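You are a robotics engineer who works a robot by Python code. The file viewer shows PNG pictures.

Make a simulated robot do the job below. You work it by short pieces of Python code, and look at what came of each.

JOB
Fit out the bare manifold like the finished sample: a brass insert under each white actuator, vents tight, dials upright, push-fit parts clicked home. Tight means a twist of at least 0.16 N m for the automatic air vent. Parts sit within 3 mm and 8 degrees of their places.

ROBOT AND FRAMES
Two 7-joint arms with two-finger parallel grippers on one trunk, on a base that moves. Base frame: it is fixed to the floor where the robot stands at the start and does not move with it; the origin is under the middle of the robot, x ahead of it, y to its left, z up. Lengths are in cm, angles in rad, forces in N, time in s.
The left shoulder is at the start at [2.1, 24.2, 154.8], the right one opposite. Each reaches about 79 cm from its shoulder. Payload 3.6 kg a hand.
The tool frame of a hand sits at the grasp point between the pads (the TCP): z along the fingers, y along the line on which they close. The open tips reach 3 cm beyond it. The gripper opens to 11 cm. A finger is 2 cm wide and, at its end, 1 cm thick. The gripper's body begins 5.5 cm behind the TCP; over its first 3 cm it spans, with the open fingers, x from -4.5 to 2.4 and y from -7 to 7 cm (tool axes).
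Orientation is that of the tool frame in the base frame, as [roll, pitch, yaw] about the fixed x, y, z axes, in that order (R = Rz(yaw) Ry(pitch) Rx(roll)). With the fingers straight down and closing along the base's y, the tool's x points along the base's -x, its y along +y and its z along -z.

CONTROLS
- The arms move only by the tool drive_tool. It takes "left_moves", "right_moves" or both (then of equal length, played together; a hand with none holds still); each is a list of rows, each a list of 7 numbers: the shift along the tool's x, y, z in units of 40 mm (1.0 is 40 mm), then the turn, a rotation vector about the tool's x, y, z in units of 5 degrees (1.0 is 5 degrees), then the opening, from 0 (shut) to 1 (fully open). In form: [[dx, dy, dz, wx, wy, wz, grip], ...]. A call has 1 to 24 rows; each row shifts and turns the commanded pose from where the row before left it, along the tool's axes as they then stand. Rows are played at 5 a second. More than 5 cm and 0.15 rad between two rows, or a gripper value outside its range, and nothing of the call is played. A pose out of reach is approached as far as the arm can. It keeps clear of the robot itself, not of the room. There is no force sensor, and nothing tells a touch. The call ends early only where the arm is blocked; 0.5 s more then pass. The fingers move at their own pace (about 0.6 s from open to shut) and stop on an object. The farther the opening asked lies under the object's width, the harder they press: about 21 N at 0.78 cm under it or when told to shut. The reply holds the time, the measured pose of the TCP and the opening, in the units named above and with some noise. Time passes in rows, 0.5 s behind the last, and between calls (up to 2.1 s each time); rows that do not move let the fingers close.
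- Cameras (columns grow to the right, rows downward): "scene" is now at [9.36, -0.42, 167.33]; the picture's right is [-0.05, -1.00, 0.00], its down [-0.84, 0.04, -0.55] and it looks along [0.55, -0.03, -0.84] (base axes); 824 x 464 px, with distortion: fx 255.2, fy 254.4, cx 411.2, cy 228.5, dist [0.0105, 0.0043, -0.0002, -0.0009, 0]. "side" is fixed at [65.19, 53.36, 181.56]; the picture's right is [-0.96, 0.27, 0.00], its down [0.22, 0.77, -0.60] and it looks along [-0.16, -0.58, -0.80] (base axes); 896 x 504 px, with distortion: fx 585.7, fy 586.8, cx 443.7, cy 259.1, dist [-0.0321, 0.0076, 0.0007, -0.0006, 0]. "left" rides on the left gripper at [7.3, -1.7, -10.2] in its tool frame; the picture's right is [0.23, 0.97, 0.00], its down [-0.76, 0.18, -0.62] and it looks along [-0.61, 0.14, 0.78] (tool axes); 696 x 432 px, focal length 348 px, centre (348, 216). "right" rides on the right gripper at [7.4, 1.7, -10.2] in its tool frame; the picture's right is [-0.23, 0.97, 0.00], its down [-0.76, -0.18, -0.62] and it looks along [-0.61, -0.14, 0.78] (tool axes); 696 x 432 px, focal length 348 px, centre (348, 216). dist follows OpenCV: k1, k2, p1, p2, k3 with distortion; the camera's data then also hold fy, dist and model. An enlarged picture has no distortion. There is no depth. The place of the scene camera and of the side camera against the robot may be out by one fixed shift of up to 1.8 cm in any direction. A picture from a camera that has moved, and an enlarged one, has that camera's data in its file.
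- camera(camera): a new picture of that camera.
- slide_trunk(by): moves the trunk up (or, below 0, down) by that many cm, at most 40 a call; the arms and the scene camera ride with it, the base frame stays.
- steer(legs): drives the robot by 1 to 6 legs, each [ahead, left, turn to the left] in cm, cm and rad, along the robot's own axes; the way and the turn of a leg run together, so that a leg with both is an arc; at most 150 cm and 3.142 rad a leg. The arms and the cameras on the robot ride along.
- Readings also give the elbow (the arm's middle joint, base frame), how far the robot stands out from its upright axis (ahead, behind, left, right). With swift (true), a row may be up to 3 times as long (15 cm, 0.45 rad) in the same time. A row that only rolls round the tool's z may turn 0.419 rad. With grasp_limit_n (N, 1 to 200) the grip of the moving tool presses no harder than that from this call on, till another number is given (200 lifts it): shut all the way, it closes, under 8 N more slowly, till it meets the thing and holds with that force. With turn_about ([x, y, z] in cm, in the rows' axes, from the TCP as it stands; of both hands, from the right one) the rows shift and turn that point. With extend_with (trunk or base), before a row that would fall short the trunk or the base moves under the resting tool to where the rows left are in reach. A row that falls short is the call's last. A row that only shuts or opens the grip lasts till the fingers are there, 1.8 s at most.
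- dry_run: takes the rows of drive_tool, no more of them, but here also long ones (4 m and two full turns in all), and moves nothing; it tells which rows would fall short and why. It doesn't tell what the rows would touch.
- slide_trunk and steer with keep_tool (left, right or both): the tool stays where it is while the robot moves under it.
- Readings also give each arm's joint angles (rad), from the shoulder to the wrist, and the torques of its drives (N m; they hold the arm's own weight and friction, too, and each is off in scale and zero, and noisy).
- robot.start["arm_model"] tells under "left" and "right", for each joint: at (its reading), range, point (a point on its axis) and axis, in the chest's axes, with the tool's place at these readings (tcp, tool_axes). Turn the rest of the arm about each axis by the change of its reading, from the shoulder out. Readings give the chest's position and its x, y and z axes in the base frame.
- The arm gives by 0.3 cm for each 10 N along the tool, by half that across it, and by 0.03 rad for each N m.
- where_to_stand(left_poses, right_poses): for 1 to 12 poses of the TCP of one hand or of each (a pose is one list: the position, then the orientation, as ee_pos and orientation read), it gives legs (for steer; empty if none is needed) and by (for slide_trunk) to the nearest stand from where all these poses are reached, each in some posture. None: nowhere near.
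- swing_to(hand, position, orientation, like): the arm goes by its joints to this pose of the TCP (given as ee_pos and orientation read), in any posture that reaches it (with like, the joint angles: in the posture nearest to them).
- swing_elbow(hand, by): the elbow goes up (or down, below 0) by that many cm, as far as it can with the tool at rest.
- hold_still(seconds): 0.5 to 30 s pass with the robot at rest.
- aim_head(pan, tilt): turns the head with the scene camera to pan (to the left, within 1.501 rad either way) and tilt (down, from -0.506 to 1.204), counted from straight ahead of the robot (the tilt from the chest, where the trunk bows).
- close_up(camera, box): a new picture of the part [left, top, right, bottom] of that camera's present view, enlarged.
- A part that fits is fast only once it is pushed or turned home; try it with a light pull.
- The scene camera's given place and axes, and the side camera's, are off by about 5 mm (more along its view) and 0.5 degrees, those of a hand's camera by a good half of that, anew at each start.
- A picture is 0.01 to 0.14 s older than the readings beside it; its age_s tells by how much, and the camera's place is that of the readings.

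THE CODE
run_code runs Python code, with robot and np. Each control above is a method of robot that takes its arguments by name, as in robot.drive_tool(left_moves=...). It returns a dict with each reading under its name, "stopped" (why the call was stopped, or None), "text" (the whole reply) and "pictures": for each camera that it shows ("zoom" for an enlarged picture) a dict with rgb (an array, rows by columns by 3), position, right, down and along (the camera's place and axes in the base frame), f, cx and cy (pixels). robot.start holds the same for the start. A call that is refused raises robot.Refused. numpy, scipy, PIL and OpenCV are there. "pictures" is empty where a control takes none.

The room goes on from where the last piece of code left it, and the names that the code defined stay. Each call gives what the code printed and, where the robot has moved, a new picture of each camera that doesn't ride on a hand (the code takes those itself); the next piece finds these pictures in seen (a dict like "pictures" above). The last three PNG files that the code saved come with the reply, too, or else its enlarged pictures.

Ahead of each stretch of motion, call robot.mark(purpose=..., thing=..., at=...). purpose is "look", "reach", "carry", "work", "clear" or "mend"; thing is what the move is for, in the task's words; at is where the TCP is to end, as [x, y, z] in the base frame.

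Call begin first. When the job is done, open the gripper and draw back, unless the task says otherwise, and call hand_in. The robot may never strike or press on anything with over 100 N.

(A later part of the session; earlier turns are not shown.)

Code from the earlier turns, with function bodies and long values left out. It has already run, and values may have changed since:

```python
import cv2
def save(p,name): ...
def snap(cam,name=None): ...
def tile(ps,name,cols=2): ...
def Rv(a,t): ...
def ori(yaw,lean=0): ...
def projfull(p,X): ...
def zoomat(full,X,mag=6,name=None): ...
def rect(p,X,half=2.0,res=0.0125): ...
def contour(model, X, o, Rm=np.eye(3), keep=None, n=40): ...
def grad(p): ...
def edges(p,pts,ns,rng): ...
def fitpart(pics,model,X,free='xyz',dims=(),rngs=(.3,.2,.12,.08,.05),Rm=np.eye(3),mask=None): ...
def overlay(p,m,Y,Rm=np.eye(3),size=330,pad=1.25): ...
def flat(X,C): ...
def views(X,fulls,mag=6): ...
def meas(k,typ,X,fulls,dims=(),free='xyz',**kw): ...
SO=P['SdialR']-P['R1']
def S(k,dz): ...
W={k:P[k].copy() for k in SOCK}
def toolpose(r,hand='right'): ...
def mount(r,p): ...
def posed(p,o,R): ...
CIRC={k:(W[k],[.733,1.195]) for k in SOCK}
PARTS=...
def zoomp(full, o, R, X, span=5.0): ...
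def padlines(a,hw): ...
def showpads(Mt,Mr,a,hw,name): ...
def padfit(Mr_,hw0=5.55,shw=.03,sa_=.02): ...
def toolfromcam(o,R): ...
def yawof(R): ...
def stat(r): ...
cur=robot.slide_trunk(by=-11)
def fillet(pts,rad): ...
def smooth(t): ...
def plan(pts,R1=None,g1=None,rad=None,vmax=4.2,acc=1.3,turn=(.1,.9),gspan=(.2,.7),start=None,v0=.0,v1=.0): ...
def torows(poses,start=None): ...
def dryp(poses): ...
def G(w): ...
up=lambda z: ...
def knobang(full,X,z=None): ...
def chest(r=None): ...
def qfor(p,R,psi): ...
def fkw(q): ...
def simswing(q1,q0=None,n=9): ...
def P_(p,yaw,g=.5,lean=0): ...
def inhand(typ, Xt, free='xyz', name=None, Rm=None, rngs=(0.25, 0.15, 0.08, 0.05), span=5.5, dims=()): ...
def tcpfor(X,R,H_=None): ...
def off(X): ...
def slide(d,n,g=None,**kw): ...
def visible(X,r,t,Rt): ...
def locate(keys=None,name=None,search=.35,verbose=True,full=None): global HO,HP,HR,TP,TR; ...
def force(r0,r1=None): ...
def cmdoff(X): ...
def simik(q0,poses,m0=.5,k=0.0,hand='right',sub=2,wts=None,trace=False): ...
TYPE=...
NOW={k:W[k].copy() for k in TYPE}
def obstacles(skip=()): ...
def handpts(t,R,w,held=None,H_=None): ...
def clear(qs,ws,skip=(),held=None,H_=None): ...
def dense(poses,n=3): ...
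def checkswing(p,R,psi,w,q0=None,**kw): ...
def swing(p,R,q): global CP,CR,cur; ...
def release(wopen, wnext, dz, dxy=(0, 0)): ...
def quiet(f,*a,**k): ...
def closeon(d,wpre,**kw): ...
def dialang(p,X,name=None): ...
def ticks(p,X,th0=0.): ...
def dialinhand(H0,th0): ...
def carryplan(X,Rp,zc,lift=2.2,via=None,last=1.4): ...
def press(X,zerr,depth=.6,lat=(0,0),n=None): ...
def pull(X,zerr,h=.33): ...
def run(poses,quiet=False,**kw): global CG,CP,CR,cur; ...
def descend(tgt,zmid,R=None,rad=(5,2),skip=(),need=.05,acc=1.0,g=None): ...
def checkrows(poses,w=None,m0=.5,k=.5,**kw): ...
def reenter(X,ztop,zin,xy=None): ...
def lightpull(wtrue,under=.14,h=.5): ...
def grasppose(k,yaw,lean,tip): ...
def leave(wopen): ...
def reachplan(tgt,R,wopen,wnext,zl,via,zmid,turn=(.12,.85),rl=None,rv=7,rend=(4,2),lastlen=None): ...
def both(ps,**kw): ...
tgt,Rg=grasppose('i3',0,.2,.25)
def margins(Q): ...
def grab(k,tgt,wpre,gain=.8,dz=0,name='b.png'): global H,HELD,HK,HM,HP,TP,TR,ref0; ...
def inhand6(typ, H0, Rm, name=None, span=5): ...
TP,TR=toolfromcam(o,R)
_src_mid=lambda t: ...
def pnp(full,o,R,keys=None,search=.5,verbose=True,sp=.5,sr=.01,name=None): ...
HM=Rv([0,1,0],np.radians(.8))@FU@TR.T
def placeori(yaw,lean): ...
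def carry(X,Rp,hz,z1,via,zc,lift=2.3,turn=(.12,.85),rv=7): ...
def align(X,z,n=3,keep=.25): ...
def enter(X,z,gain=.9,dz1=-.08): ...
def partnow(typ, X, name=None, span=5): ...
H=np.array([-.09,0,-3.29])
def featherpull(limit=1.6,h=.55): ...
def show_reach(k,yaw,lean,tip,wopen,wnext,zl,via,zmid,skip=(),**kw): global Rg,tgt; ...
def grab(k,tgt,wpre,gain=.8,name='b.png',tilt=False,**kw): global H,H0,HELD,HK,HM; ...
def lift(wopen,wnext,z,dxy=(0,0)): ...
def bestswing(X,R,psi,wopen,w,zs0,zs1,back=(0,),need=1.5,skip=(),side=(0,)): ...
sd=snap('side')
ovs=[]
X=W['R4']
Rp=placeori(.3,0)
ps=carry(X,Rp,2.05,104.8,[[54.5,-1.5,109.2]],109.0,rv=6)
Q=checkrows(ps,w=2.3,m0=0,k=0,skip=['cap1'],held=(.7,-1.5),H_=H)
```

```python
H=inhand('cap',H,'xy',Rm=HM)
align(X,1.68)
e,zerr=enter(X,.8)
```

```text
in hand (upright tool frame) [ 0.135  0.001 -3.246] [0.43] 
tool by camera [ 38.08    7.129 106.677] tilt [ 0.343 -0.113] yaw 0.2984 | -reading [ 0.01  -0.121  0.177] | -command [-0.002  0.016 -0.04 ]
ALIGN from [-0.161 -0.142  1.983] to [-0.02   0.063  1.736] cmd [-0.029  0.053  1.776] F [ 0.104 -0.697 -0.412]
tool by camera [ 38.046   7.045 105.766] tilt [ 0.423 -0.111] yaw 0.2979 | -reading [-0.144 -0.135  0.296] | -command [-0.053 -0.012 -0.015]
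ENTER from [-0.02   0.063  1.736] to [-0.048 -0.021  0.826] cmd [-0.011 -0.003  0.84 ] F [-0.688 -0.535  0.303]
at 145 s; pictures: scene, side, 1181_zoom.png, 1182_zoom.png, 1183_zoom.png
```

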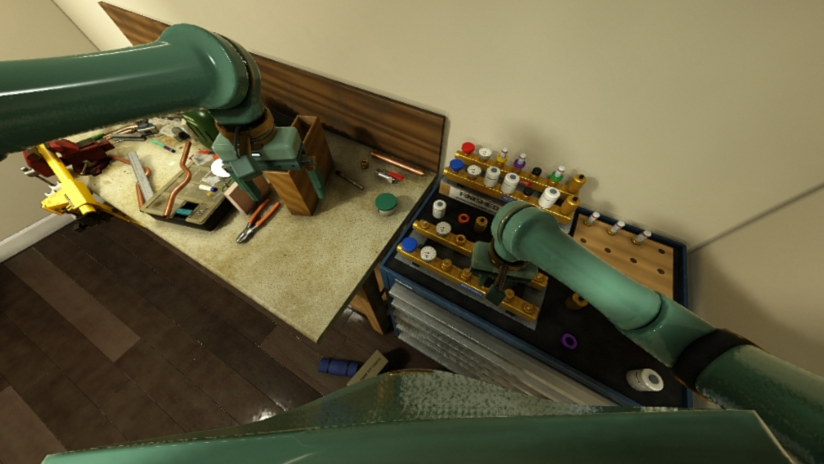

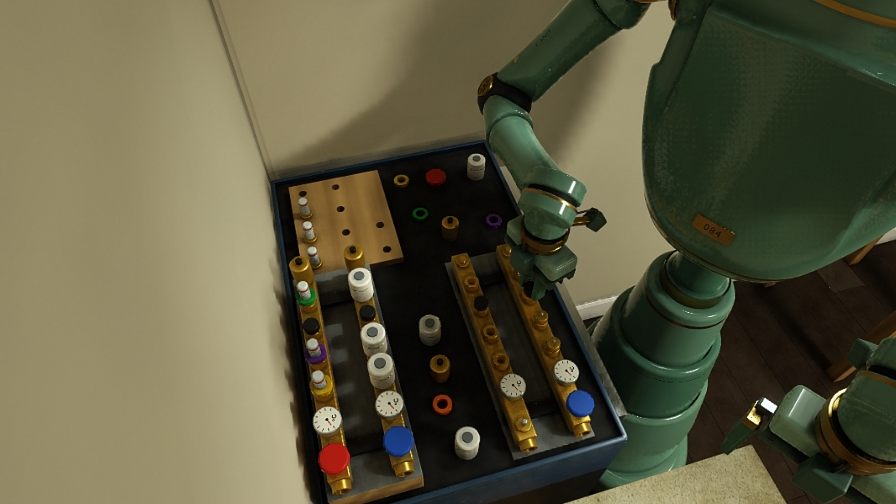

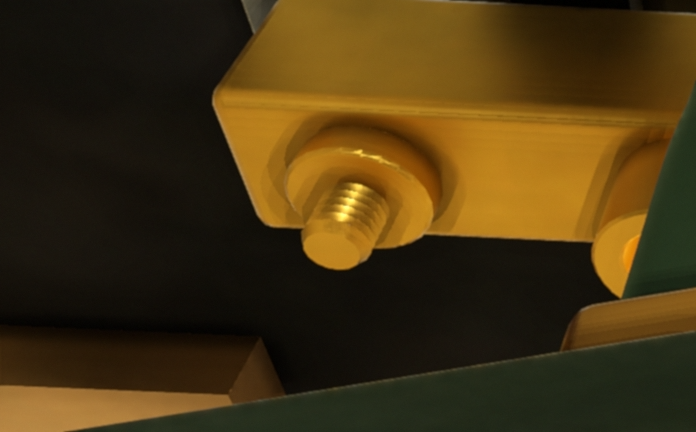

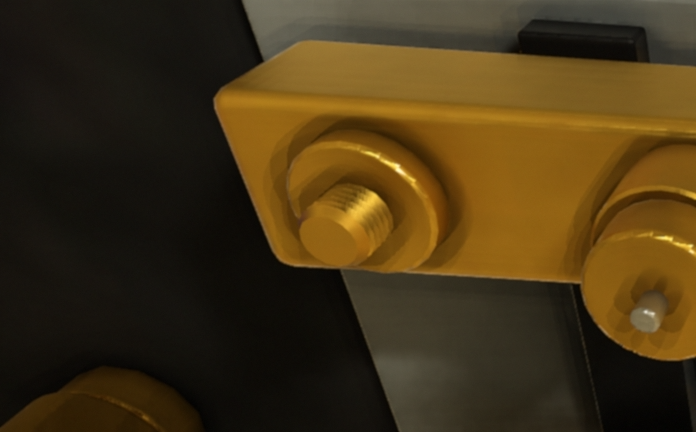

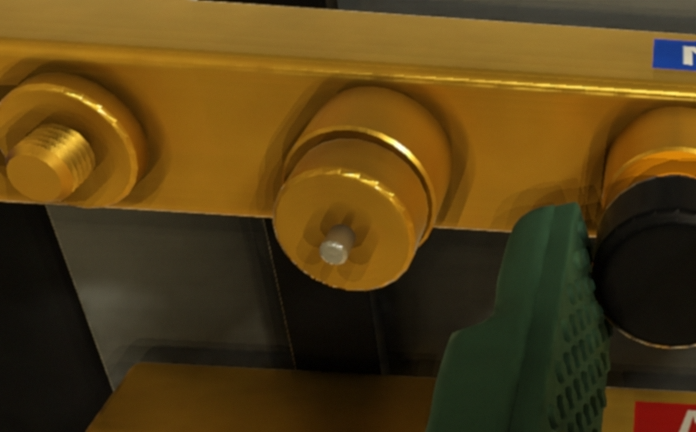

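```python
robot.mark(purpose='work',thing='black cap',at=[float(a) for a in tcpfor(X,Rp)])
press(X+up(.05),zerr,depth=.8)
partnow('cap',X,'a.png')
featherpull(2.0)
partnow('cap',X,'b.png')
```

```text
tool by camera [ 38.086   7.064 104.864] tilt [0.571 0.007] yaw 0.2968 | -reading [-0.074 -0.136  0.154] | -command [-0.014  0.007  0.633]
PRESS off [-0.     0.004 -0.125] F [  1.664   3.703 -22.997] w 2.29
PART above seat 0.046 [0.37]
tool by camera [ 38.044   7.05  105.29 ] tilt [ 0.509 -0.083] yaw 0.2949 | -reading [-0.066 -0.14   0.18 ] | -command [-0.056 -0.007 -0.124]
FEATHER PULL hand rose 0.426 w 2.39 F [-1.55  -2.372  4.997]
PART above seat 0.037 [0.56]
at 148 s; pictures: scene, side, a.png, b.png
```

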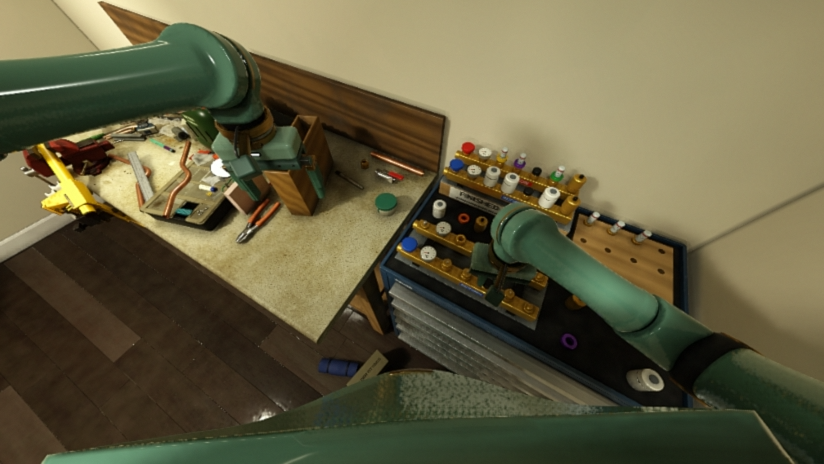

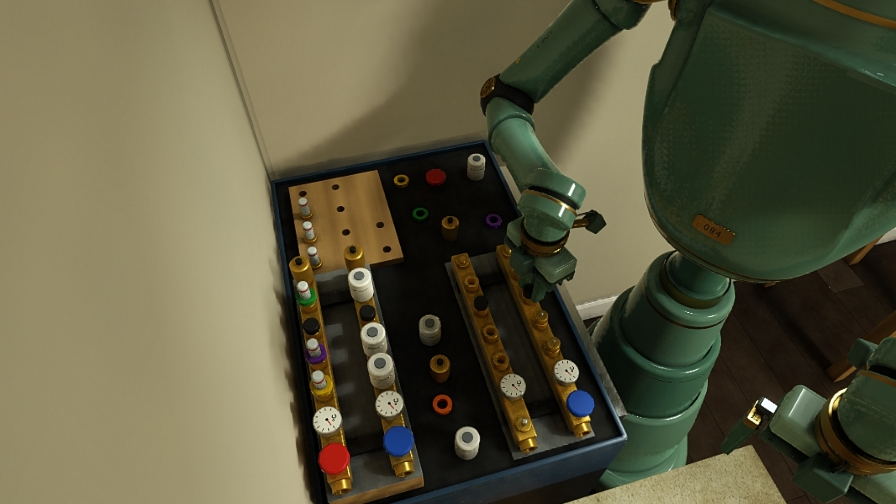

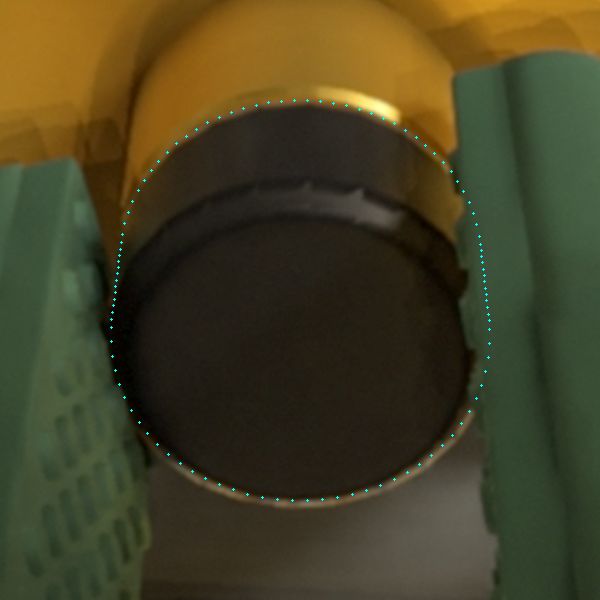

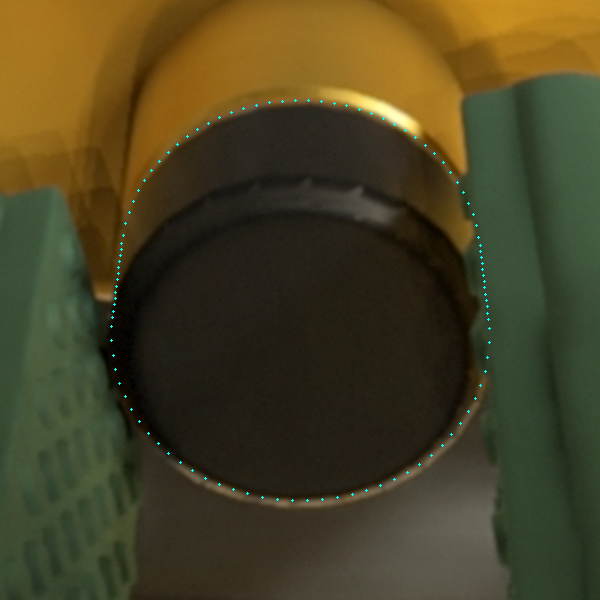

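```python
NOW['cap1']=W['R4'].copy();PARTS['capR4']=(W['R4']+up(.04),'cap');HELD=None
sd=snap('side');sc=snap('scene')
zs=[zoomat(sd,W['m2']+up(2),6),zoomat(sd,W['F3']+SO+up(2),6),zoomat(sc,W['m2']+up(2),6),zoomat(sc,W['F3']+SO+up(2),6)]
tile([cv2.resize(z['rgb'],(800,450)) for z in zs],'a.png',2)
```

```text
at 148 s; pictures: a.png
```

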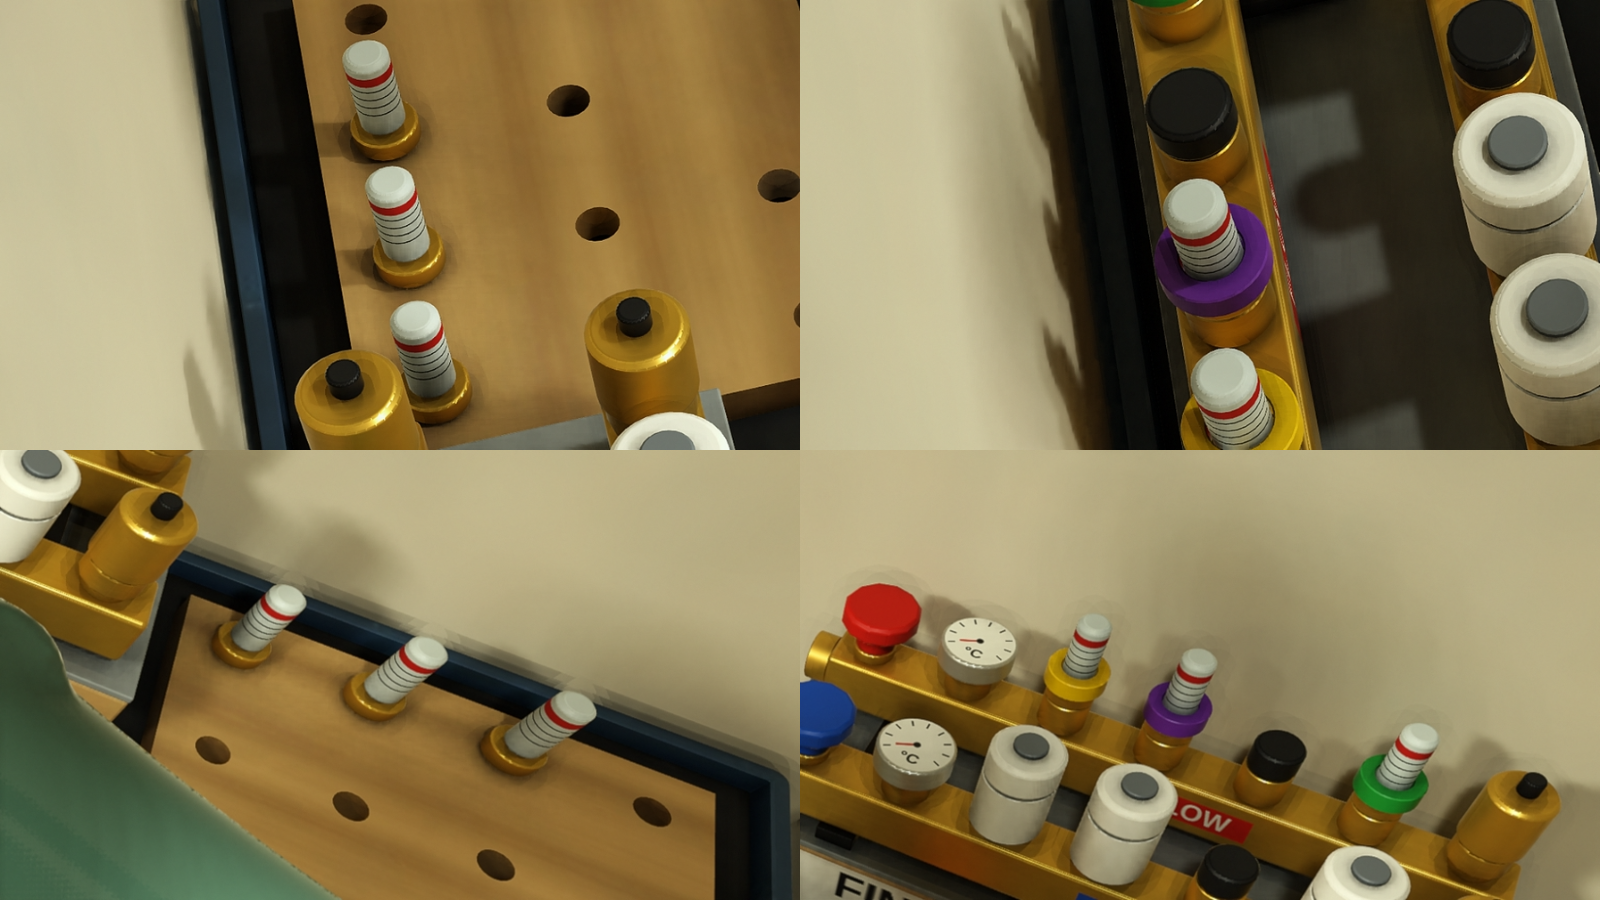

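```python
def grasppose(k,yaw,lean,tip,hc=None):
    hc=hc if hc is not None else (1.3 if TYPE[k] in('meter','act','vent') else .35)
    R=ori(yaw,lean);tc=NOW[k]+up(tip+np.sin(abs(lean)));ax=Rv([0,0,1],yaw)@[1,0,0]
    return tc-3*R[:,2]+ax*np.tan(lean)*hc,R
for k in('m1','m2','m3'):
  for yaw in(-.4,0,.4):
    for lean in(0,.08,.15):
        t,R=grasppose(k,yaw,lean,.9);s=qfor(t,R,50)
        if s is None: print(k,yaw,lean,'none');continue
        c=quiet(clear,[s[0]],[2.9],skip=[k]);
        import io,contextlib
        b=io.StringIO()
        with contextlib.redirect_stdout(b): clear([s[0]],[2.9],skip=[k])
        print(k,yaw,lean,'q4 %.2f m %.2f'%(s[0][3],s[1]),'el',s[2].round(1),b.getvalue().strip()[:110])
```

```text
m1 -0.4 0 q4 0.49 m 0.46 el [ 44.2 -16.2 129.2] clearance [('SR6', (-0.15, 0, 48)), ('wallB', (-0.03, 0, 49)), ('SF6', (0.82, 0, 43)), ('tray', (0.91, 0, 8)),
m1 -0.4 0.08 q4 0.72 m 0.68 el [ 42.8 -18.4 127.3] clearance [('SR6', (-0.73, 0, 48)), ('tray', (0.91, 0, 8)), ('SF6', (1.02, 0, 43)), ('sbase', (1.42, 0, 34)), 
m1 -0.4 0.15 q4 0.85 m 0.81 el [ 41.8 -19.6 126.1] clearance [('SR6', (-1.02, 0, 48)), ('tray', (0.91, 0, 8)), ('SF6', (1.26, 0, 43)), ('sbar', (1.36, 0, 43)), (
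m1 0 0 q4 0.49 m 0.46 el [ 44.2 -16.2 129.2] clearance [('wallB', (-0.03, 0, 49)), ('SF6', (0.85, 0, 40)), ('tray', (0.91, 0, 8)), ('sbase', (1.6, 0, 27)),
m1 0 0.08 q4 0.74 m 0.70 el [ 42.6 -19.  127.1] clearance [('SF6', (0.75, 0, 40)), ('tray', (0.91, 0, 8)), ('sbase', (1.6, 0, 27)), ('wallB', (1.63, 0, 49)), 
m1 0 0.15 q4 0.88 m 0.84 el [ 41.4 -20.5 125.9] clearance [('SF6', (0.78, 0, 40)), ('tray', (0.91, 0, 8)), ('sbar', (1.55, 0, 43)), ('sbase', (1.6, 0, 27)), (
m1 0.4 0 q4 0.49 m 0.46 el [ 44.2 -16.2 129.2] clearance [('wallB', (-0.03, 0, 49)), ('tray', (0.91, 0, 32)), ('SF6', (0.98, 0, 40)), ('sbase', (1.46, 0, 27)
m1 0.4 0.08 q4 0.72 m 0.69 el [ 42.6 -19.1 127.2] clearance [('tray', (0.91, 0, 32)), ('sbase', (1.49, 0, 27)), ('wallB', (1.5, 0, 49)), ('SF6', (1.52, 0, 40)),
m1 0.4 0.15 q4 0.86 m 0.82 el [ 41.4 -20.9 126. ] clearance [('tray', (0.91, 0, 32)), ('sbase', (1.52, 0, 27)), ('m2', (1.54, 0, 10)), ('SF6', (2.01, 0, 40)), (
m2 -0.4 0 q4 0.49 m 0.45 el [ 43.8 -19.1 129.3] clearance [('wallB', (-0.01, 0, 49)), ('tray', (0.91, 0, 8)), ('m3', (1.6, 0, 3)), ('m1', (1.61, 0, 34)), ('ma
m2 -0.4 0.08 q4 0.72 m 0.69 el [ 42.1 -21.4 127.2] clearance [('tray', (0.91, 0, 8)), ('wallB', (1.51, 0, 49)), ('m1', (1.57, 0, 34)), ('m3', (1.65, 0, 3)), ('ma
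m2 -0.4 0.15 q4 0.86 m 0.82 el [ 40.8 -22.6 126.1] clearance [('tray', (0.91, 0, 8)), ('m1', (1.54, 0, 34)), ('m3', (1.69, 0, 3)), ('wallB', (2.1, 0, 46)), ('mat
m2 0 0 q4 0.49 m 0.45 el [ 43.8 -19.1 129.3] clearance [('wallB', (-0.01, 0, 49)), ('tray', (0.91, 0, 8)), ('m3', (1.9, 0, 10)), ('m1', (1.91, 0, 34)), ('m
m2 0 0.08 q4 0.73 m 0.70 el [ 41.9 -21.8 127.2] clearance [('tray', (0.91, 0, 8)), ('wallB', (1.64, 0, 49)), ('m1', (1.89, 0, 27)), ('m3', (1.89, 0, 3)), ('ma
m2 0 0.15 q4 0.87 m 0.84 el [ 40.5 -23.3 125.9] clearance [('tray', (0.91, 0, 8)), ('m1', (1.86, 0, 27)), ('m3', (1.87, 0, 3)), ('mat', (2.56, 0, 8)), ('wallB
m2 0.4 0 q4 0.49 m 0.45 el [ 43.8 -19.1 129.3] clearance [('wallB', (-0.01, 0, 49)), ('tray', (0.91, 0, 32)), ('m1', (1.61, 0, 27)), ('m3', (1.61, 0, 10)), (
m2 0.4 0.08 q4 0.71 m 0.68 el [ 42.  -21.9 127.3] clearance [('tray', (0.91, 0, 32)), ('wallB', (1.51, 0, 49)), ('m3', (1.57, 0, 10)), ('m1', (1.65, 0, 27)), ('
m2 0.4 0.15 q4 0.84 m 0.81 el [ 40.6 -23.5 126.2] clearance [('tray', (0.91, 0, 32)), ('m3', (1.54, 0, 10)), ('m1', (1.7, 0, 27)), ('wallB', (2.1, 0, 22)), ('ma
m3 -0.4 0 none
m3 -0.4 0.08 q4 0.64 m 0.60 el [ 41.9 -23.3 128. ] clearance [('tray', (0.91, 0, 8)), ('wallB', (1.52, 0, 49)), ('m2', (1.57, 0, 34)), ('mat', (2.56, 0, 8)), ('m
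m3 -0.4 0.15 q4 0.80 m 0.76 el [ 40.3 -24.7 126.6] clearance [('tray', (0.91, 0, 8)), ('m2', (1.54, 0, 34)), ('wallB', (2.1, 0, 46)), ('mat', (2.56, 0, 8)), ('wa
m3 0 0 none
m3 0 0.08 q4 0.64 m 0.61 el [ 41.7 -23.7 127.9] clearance [('tray', (0.91, 0, 8)), ('wallB', (1.65, 0, 49)), ('m2', (1.89, 0, 27)), ('mat', (2.56, 0, 8)), ('w
m3 0 0.15 q4 0.80 m 0.77 el [ 40.  -25.3 126.5] clearance [('tray', (0.91, 0, 8)), ('m2', (1.86, 0, 27)), ('mat', (2.56, 0, 8)), ('wallB', (2.61, 0, 22)), ('w
m3 0.4 0 none
m3 0.4 0.08 q4 0.61 m 0.57 el [ 41.9 -23.6 128.2] clearance [('tray', (0.91, 0, 32)), ('wallB', (1.52, 0, 49)), ('m2', (1.65, 0, 27)), ('mat', (2.56, 0, 32)), (
m3 0.4 0.15 q4 0.75 m 0.72 el [ 40.3 -25.4 126.9] clearance [('tray', (0.91, 0, 32)), ('m2', (1.69, 0, 27)), ('wallB', (2.1, 0, 22)), ('mat', (2.56, 0, 32)), ('
at 148 s; pictures: none, as the robot has not moved
```

```python
ps=show_reach('m1',.3,.15,.9,3.1,3.1,108.5,[[53,1,108.5],[61,-11,108.3]],107.5,skip=['cap1'],rend=(4,2.2),rv=6)
print(np.array([p[0] for p in ps]))
```

```text
psi [44, 47, 49, 49, 50, 51, 44, 42, 42] q end [ 0.643  0.642 -0.259  0.875  1.143 -1.608  0.514] elbow [ 40.843 -20.024 125.033] min elbow y -27.7 min margin 0.41
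  clearance [('R4', (0.7, 0, 39)), ('tray', (0.97, 50, 32)), ('i1', (1.15, 0, 8)), ('R5', (1.18, 0, 8)), ('i2', (1.26, 5, 25))]
dry 17 every row is in reach
[[ 38.1     7.057 105.414]
 [ 38.1     7.057 106.053]
 [ 38.39    6.939 107.495]
 [ 40.252   6.182 108.319]
 [ 43.384   4.909 108.5  ]
 [ 47.092   3.402 108.5  ]
 [ 50.662   1.603 108.492]
 [ 53.784  -0.891 108.464]
 [ 56.32   -3.98  108.417]
 [ 58.601  -7.267 108.355]
 [ 61.581  -9.907 108.212]
 [ 65.331 -11.195 107.957]
 [ 68.829 -11.4   107.554]
 [ 70.82  -11.502 106.373]
 [ 71.125 -11.517 104.294]
 [ 71.125 -11.517 102.474]
 [ 71.125 -11.517 101.836]]
at 148 s; pictures: scene, side
```

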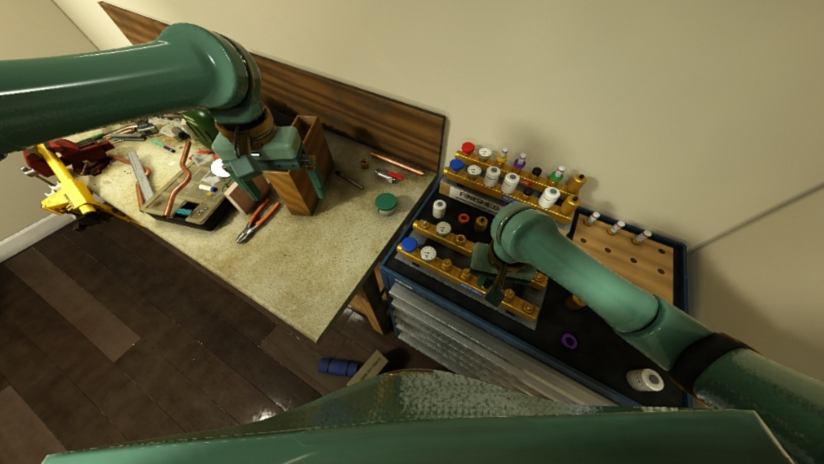

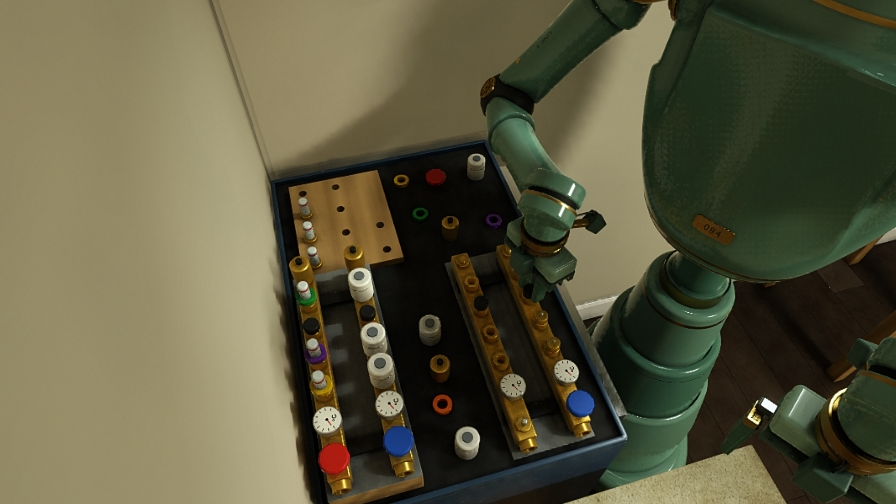

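```python
robot.mark(purpose='reach',thing='flow meter',at=[float(a) for a in tgt])
run(ps,grasp_limit_n=200)
CIRC['h_cap1']=(np.r_[W['cap1'][:2],97.70],[.768])
locate(full='a.png',name='b.png');print('err',TP-tgt)
```

```text
t 152.7 pos [71.05, -11.42, 101.36] ori [-3.14, 0.147, -2.84] w 3.05 elbow [41.12, -20.04, 125.03] psi 44 
  q [0.642, 0.653, -0.284, 0.871, 1.159, -1.593, 0.513] tau [14.3, 7.96, 3.93, 4.67, 0.09, 0.22, -0.01] chest [2.1, 5.62, 143.83] stopped None
pnp ['m1', 'm2', 'm3'] rms 0.17 sd [0.031 0.029 0.033]
tool by camera [ 71.035 -11.64  101.653] tilt [8.129 2.403] yaw 0.3003 | -reading [-0.015 -0.22   0.293] | -command [-0.09  -0.123 -0.183]
err [-0.14  -0.113 -0.103]
at 153 s; pictures: scene, side, b.png, a.png
```

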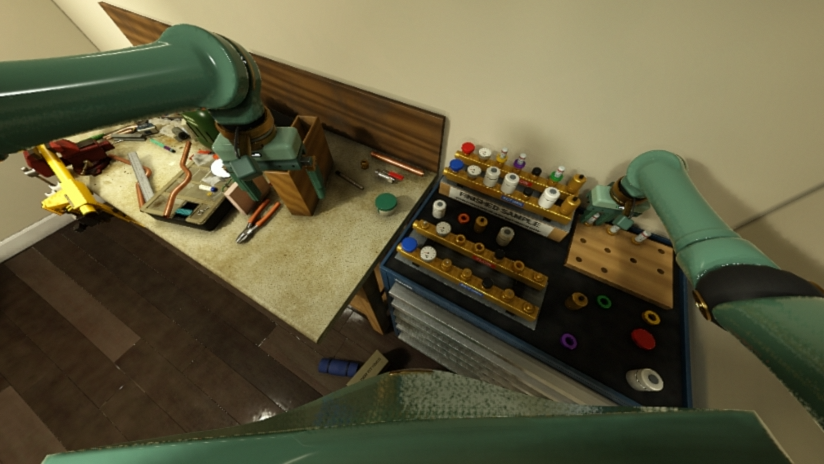

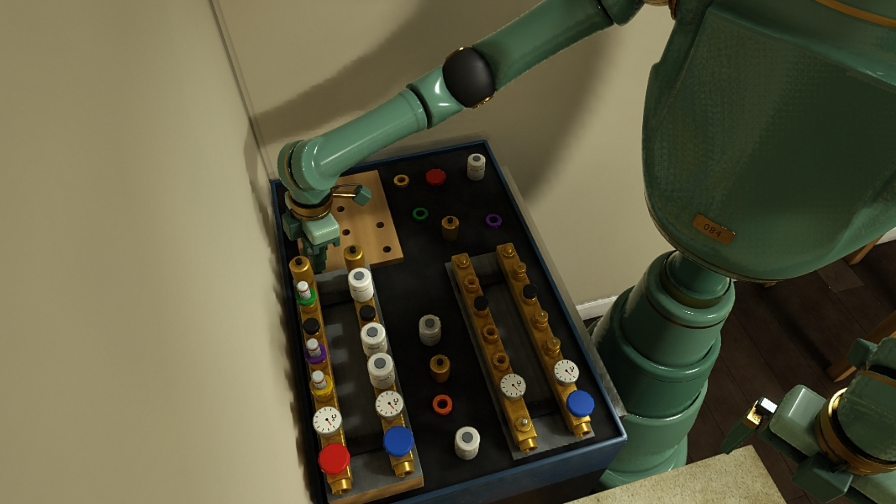

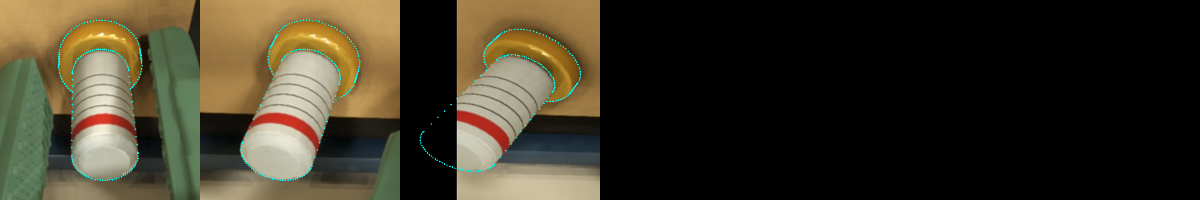

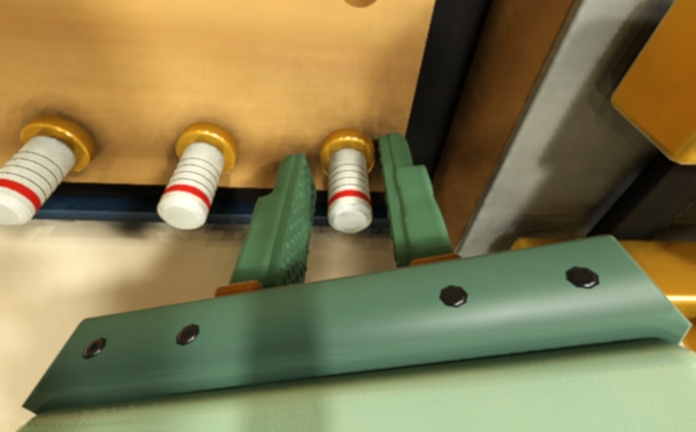

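```python
grab('m1',tgt+up(.07),2.8)
H6,R6_=inhand6('meter',H,HM,'c.png',span=7)
X=W['F2'];Rp=placeori(.3,.15)
ps=carry(X,Rp,2.05,106.5,[[60,-11,108.5],[52,3,109.6]],109.6,rv=6)
Q=checkrows(ps,w=1.6,m0=0,k=0,skip=['m1'],held=(.7,-1.5),H_=H);dryp(ps)
print(np.array([p[0] for p in ps]))
```

```text
pnp ['m2', 'm3'] rms 0.13 sd [0.045 0.038 0.048]
tool by camera [ 71.085 -11.588 101.853] tilt [8.137 2.37 ] yaw 0.3026 | -reading [-0.105 -0.168  0.153] | -command [-0.152 -0.16  -0.121]
w 1.5 moved [0.05  0.052 0.201] asked [0.112 0.09  0.138] expected [-0.256  0.042 -4.121] F [-0.324  0.079  1.035]
in hand (upright tool frame) [-0.221  0.003 -4.121] [0.33] 
in hand [-0.214  0.002 -4.139] tilt deg [0.217 0.104] sd [0.017 0.009 0.05  0.578 0.299] inl 0.76
  psi [43, 44, 51, 51, 47, 41, 36, 35] q end [ 0.567  0.297 -0.716  1.702  1.326 -2.328  1.861] elbow [ 35.582 -10.619 119.29 ] min elbow y -28.7 min margin 0.47
  clearance [('tray', (-1.23, 0, 51)), ('mat', (0.42, 0, 51)), ('F2', (0.63, 44, 51)), ('SF6', (1.4, 3, 40)), ('wallR', (1.42, 17, 59))]
dry 15 every row is in reach
[[ 71.237 -11.427 102.637]
 [ 71.224 -11.427 104.507]
 [ 70.043 -11.382 106.263]
 [ 66.977 -11.265 107.258]
 [ 63.015 -10.806 107.956]
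 [ 59.498  -8.885 108.54 ]
 [ 56.982  -5.719 108.915]
 [ 54.962  -2.183 109.193]
 [ 53.018   1.399 109.423]
 [ 51.232   5.066 109.559]
 [ 49.606   8.809 109.6  ]
 [ 48.073  12.529 109.599]
 [ 46.901  15.372 109.363]
 [ 46.278  16.885 108.575]
 [ 46.235  16.99  107.933]]
at 153 s; pictures: scene, side, a.png, b.png, c.png
```

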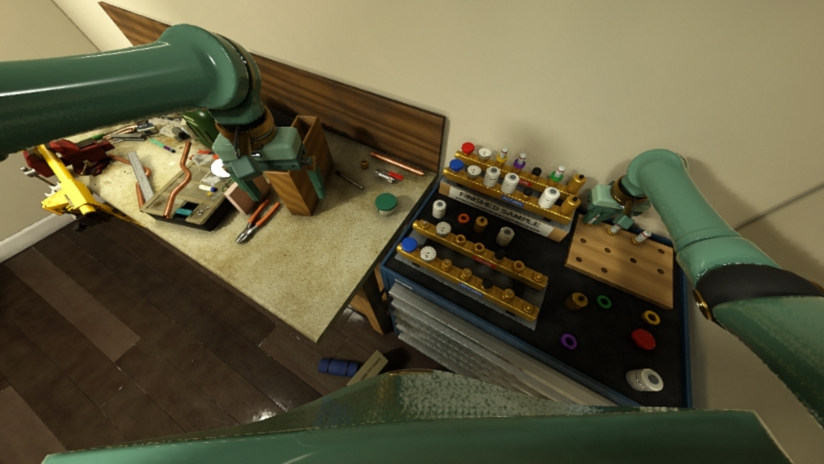

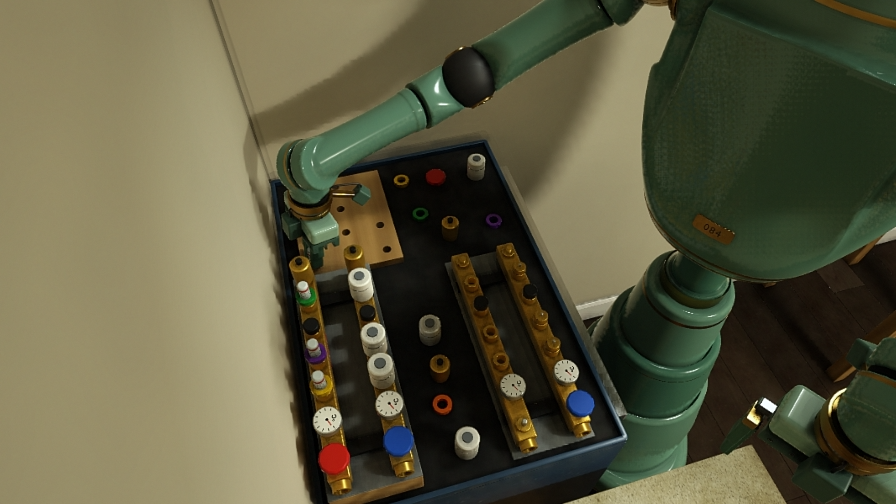

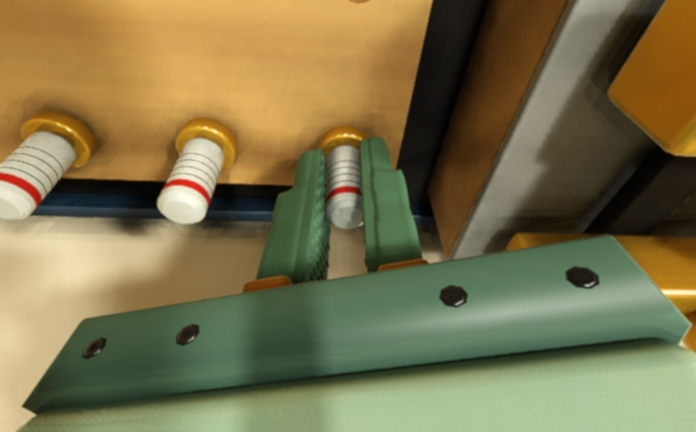

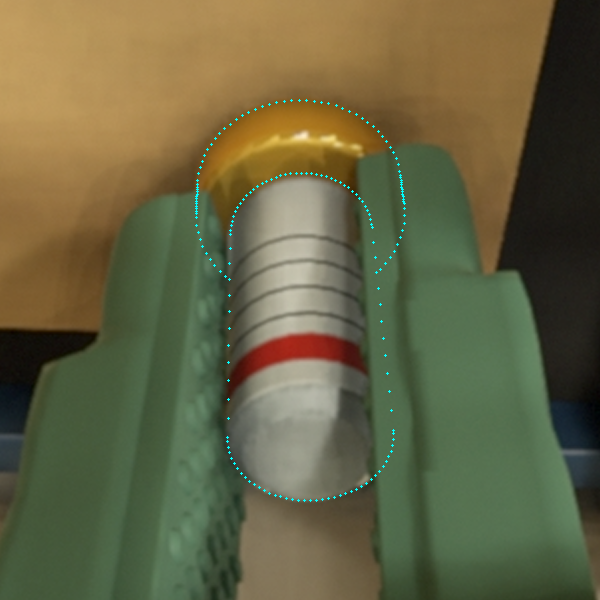

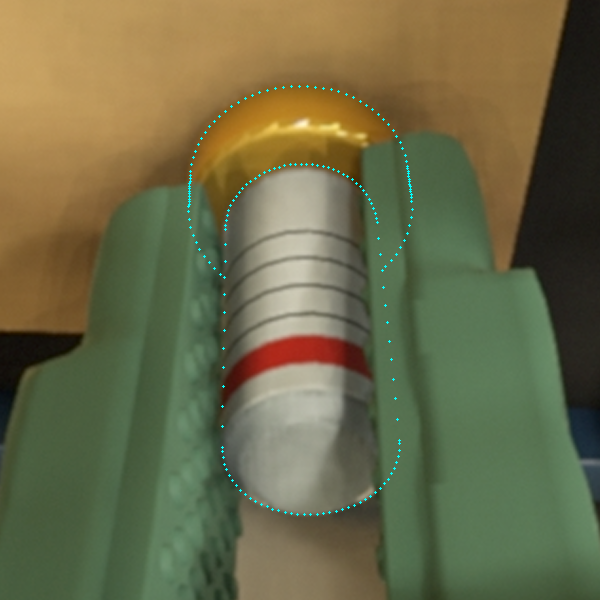

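```python
ps=carry(X,Rp,2.05,106.3,[[60.8,-10.3,106.8],[53.5,2,109.4]],109.6,rv=5)
Q=checkrows(ps,w=1.6,m0=0,k=0,skip=['m1'],held=(.7,-1.5),H_=H);dryp(ps)
assert min(fkw(q)[2][1] for q in Q)>-28.4
robot.mark(purpose='carry',thing='flow meter',at=[float(a) for a in tcpfor(X,Rp)])
run(ps);CIRC.pop('F2');locate(full='a.png');ref0=cur;print(off(X))
H6,R6_=inhand6('meter',H,HM,'c.png',span=7)
```

```text
psi [43, 44, 50, 50, 45, 40, 36, 34] q end [ 0.561  0.291 -0.707  1.702  1.322 -2.335  1.858] elbow [ 35.407 -10.533 119.168] min elbow y -27.7 min margin 0.47
  clearance [('tray', (-1.24, 0, 51)), ('mat', (0.41, 0, 51)), ('F2', (0.63, 44, 51)), ('sbase', (0.91, 17, 52)), ('SR6', (1.26, 12, 40))]
dry 15 every row is in reach
t 156.8 pos [46.38, 17.15, 107.68] ori [-3.14, 0.145, -2.838] w 1.49 elbow [35.59, -10.4, 118.7] psi 35 
  q [0.559, 0.295, -0.709, 1.707, 1.323, -2.332, 1.855] tau [12.62, -0.04, 4.89, 5.55, 0.08, 0.09, -0.02] chest [2.18, 5.62, 143.79] stopped None
pnp ['F3', 'F5', 'dF1', 'h_i1', 'actA', 'actB', 'F0', 'capF4'] rms 0.70 sd [0.017 0.017 0.015]
tool by camera [ 46.259  16.975 107.761] tilt [8.133 2.233] yaw 0.2998 | -reading [-0.121 -0.175  0.081] | -command [ 0.024 -0.014 -0.173]
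[-0.026 -0.013  1.957]
in hand [-0.277 -0.005 -4.134] tilt deg [1.642 0.004] sd [0.013 0.009 0.04  0.515 0.287] inl 0.72
at 157 s; pictures: scene, side, a.png, c.png
```

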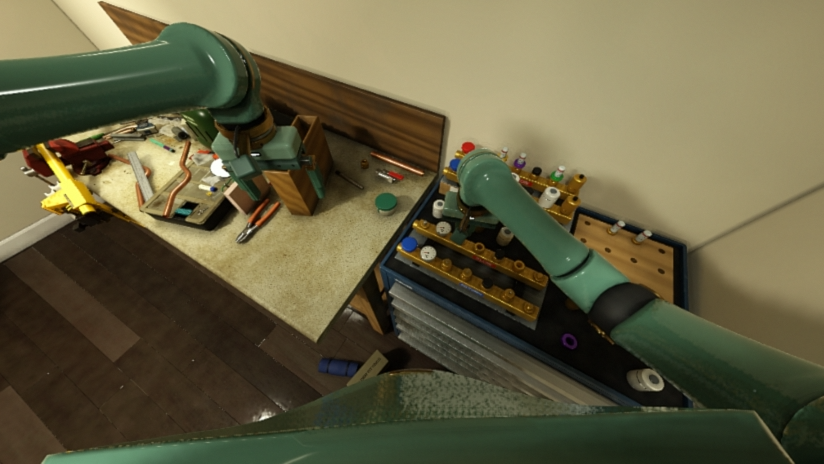

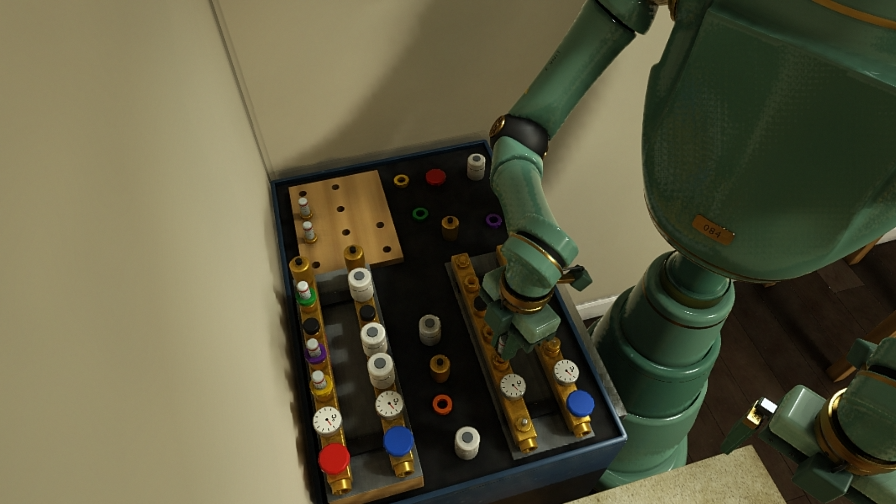

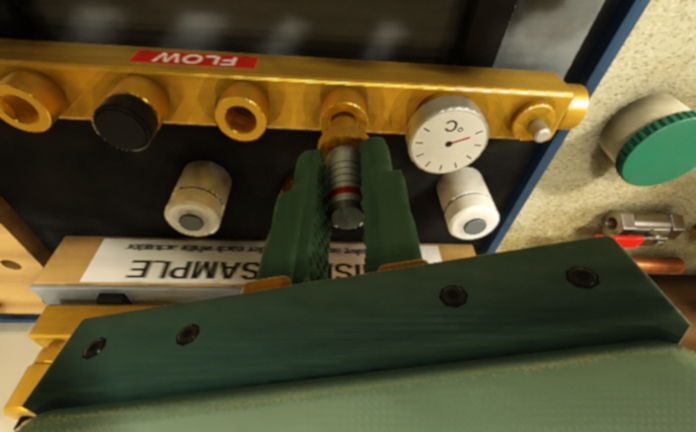

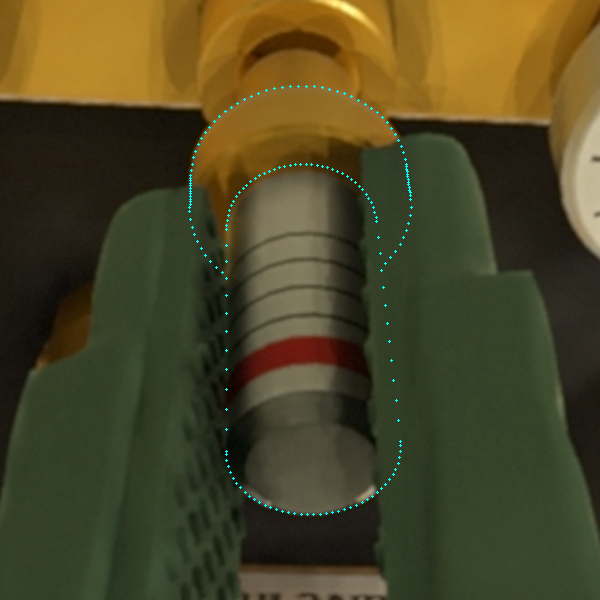

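```python
align(X,1.68)
e,zerr=enter(X,.8);save(HP,'a.png')
```

```text
tool by camera [ 46.246  16.946 107.477] tilt [8.118 2.277] yaw 0.2998 | -reading [-0.064 -0.164  0.237] | -command [ 0.004 -0.053 -0.109]
ALIGN from [-0.026 -0.013  1.957] to [-0.041 -0.038  1.674] cmd [-0.043  0.02   1.783] F [0.393 0.366 0.041]
tool by camera [ 46.276  16.985 106.602] tilt [8.145 2.345] yaw 0.3008 | -reading [ 0.016 -0.215  0.072] | -command [-0.003 -0.049 -0.11 ]
ENTER from [-0.041 -0.038  1.674] to [-0.008  0.005  0.799] cmd [-0.006  0.054  0.909] F [ 0.915  0.813 -2.274]
at 159 s; pictures: scene, side, a.png
```

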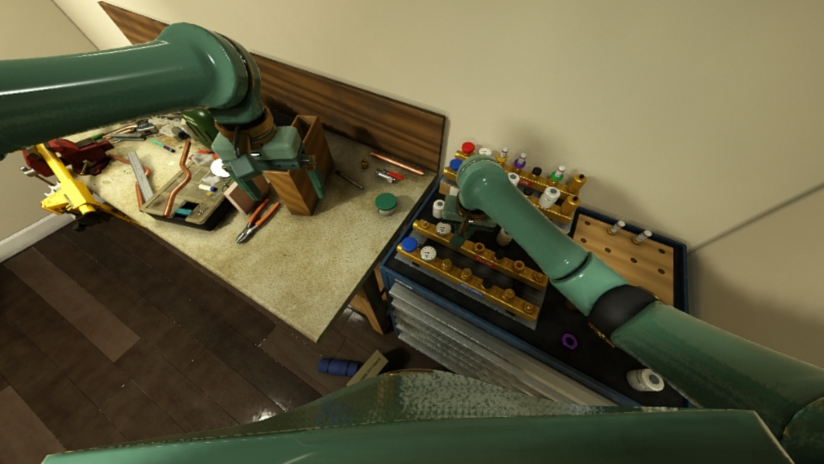

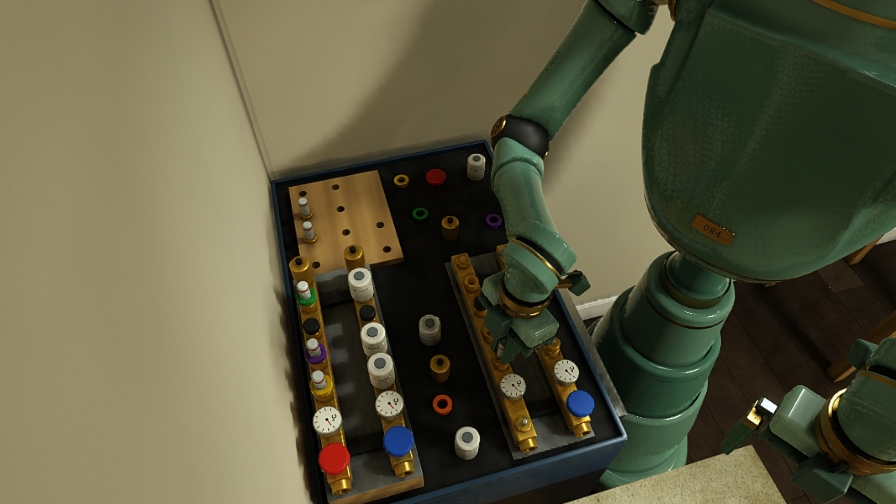

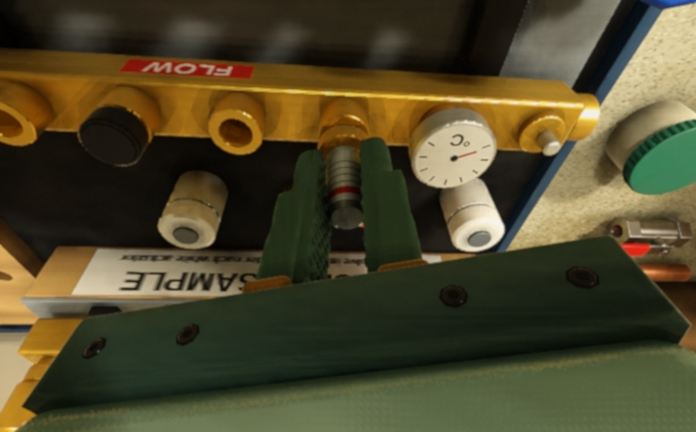

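```python
robot.mark(purpose='work',thing='flow meter',at=[float(a) for a in tcpfor(X,Rp)])
press(X+up(.05),zerr,depth=.85)
partnow('meter',X,'a.png',span=7)
featherpull(2.0)
partnow('meter',X,'b.png',span=7)
```

```text
tool by camera [ 46.303  16.995 105.813] tilt [8.584 2.472] yaw 0.2986 | -reading [-0.017 -0.125  0.243] | -command [ 0.024 -0.039  0.701]
PRESS off [ 0.05   0.024 -0.036] F [  0.372   3.313 -20.145] w 1.5
PART above seat 0.083 [0.26]
tool by camera [ 46.243  16.961 106.223] tilt [8.395 2.532] yaw 0.2978 | -reading [-0.067 -0.249  0.253] | -command [-0.036 -0.073 -0.14 ]
FEATHER PULL hand rose 0.410 w 1.6 F [-0.189 -0.321  0.927]
PART above seat 0.079 [0.32]
at 162 s; pictures: scene, side, a.png, b.png
```

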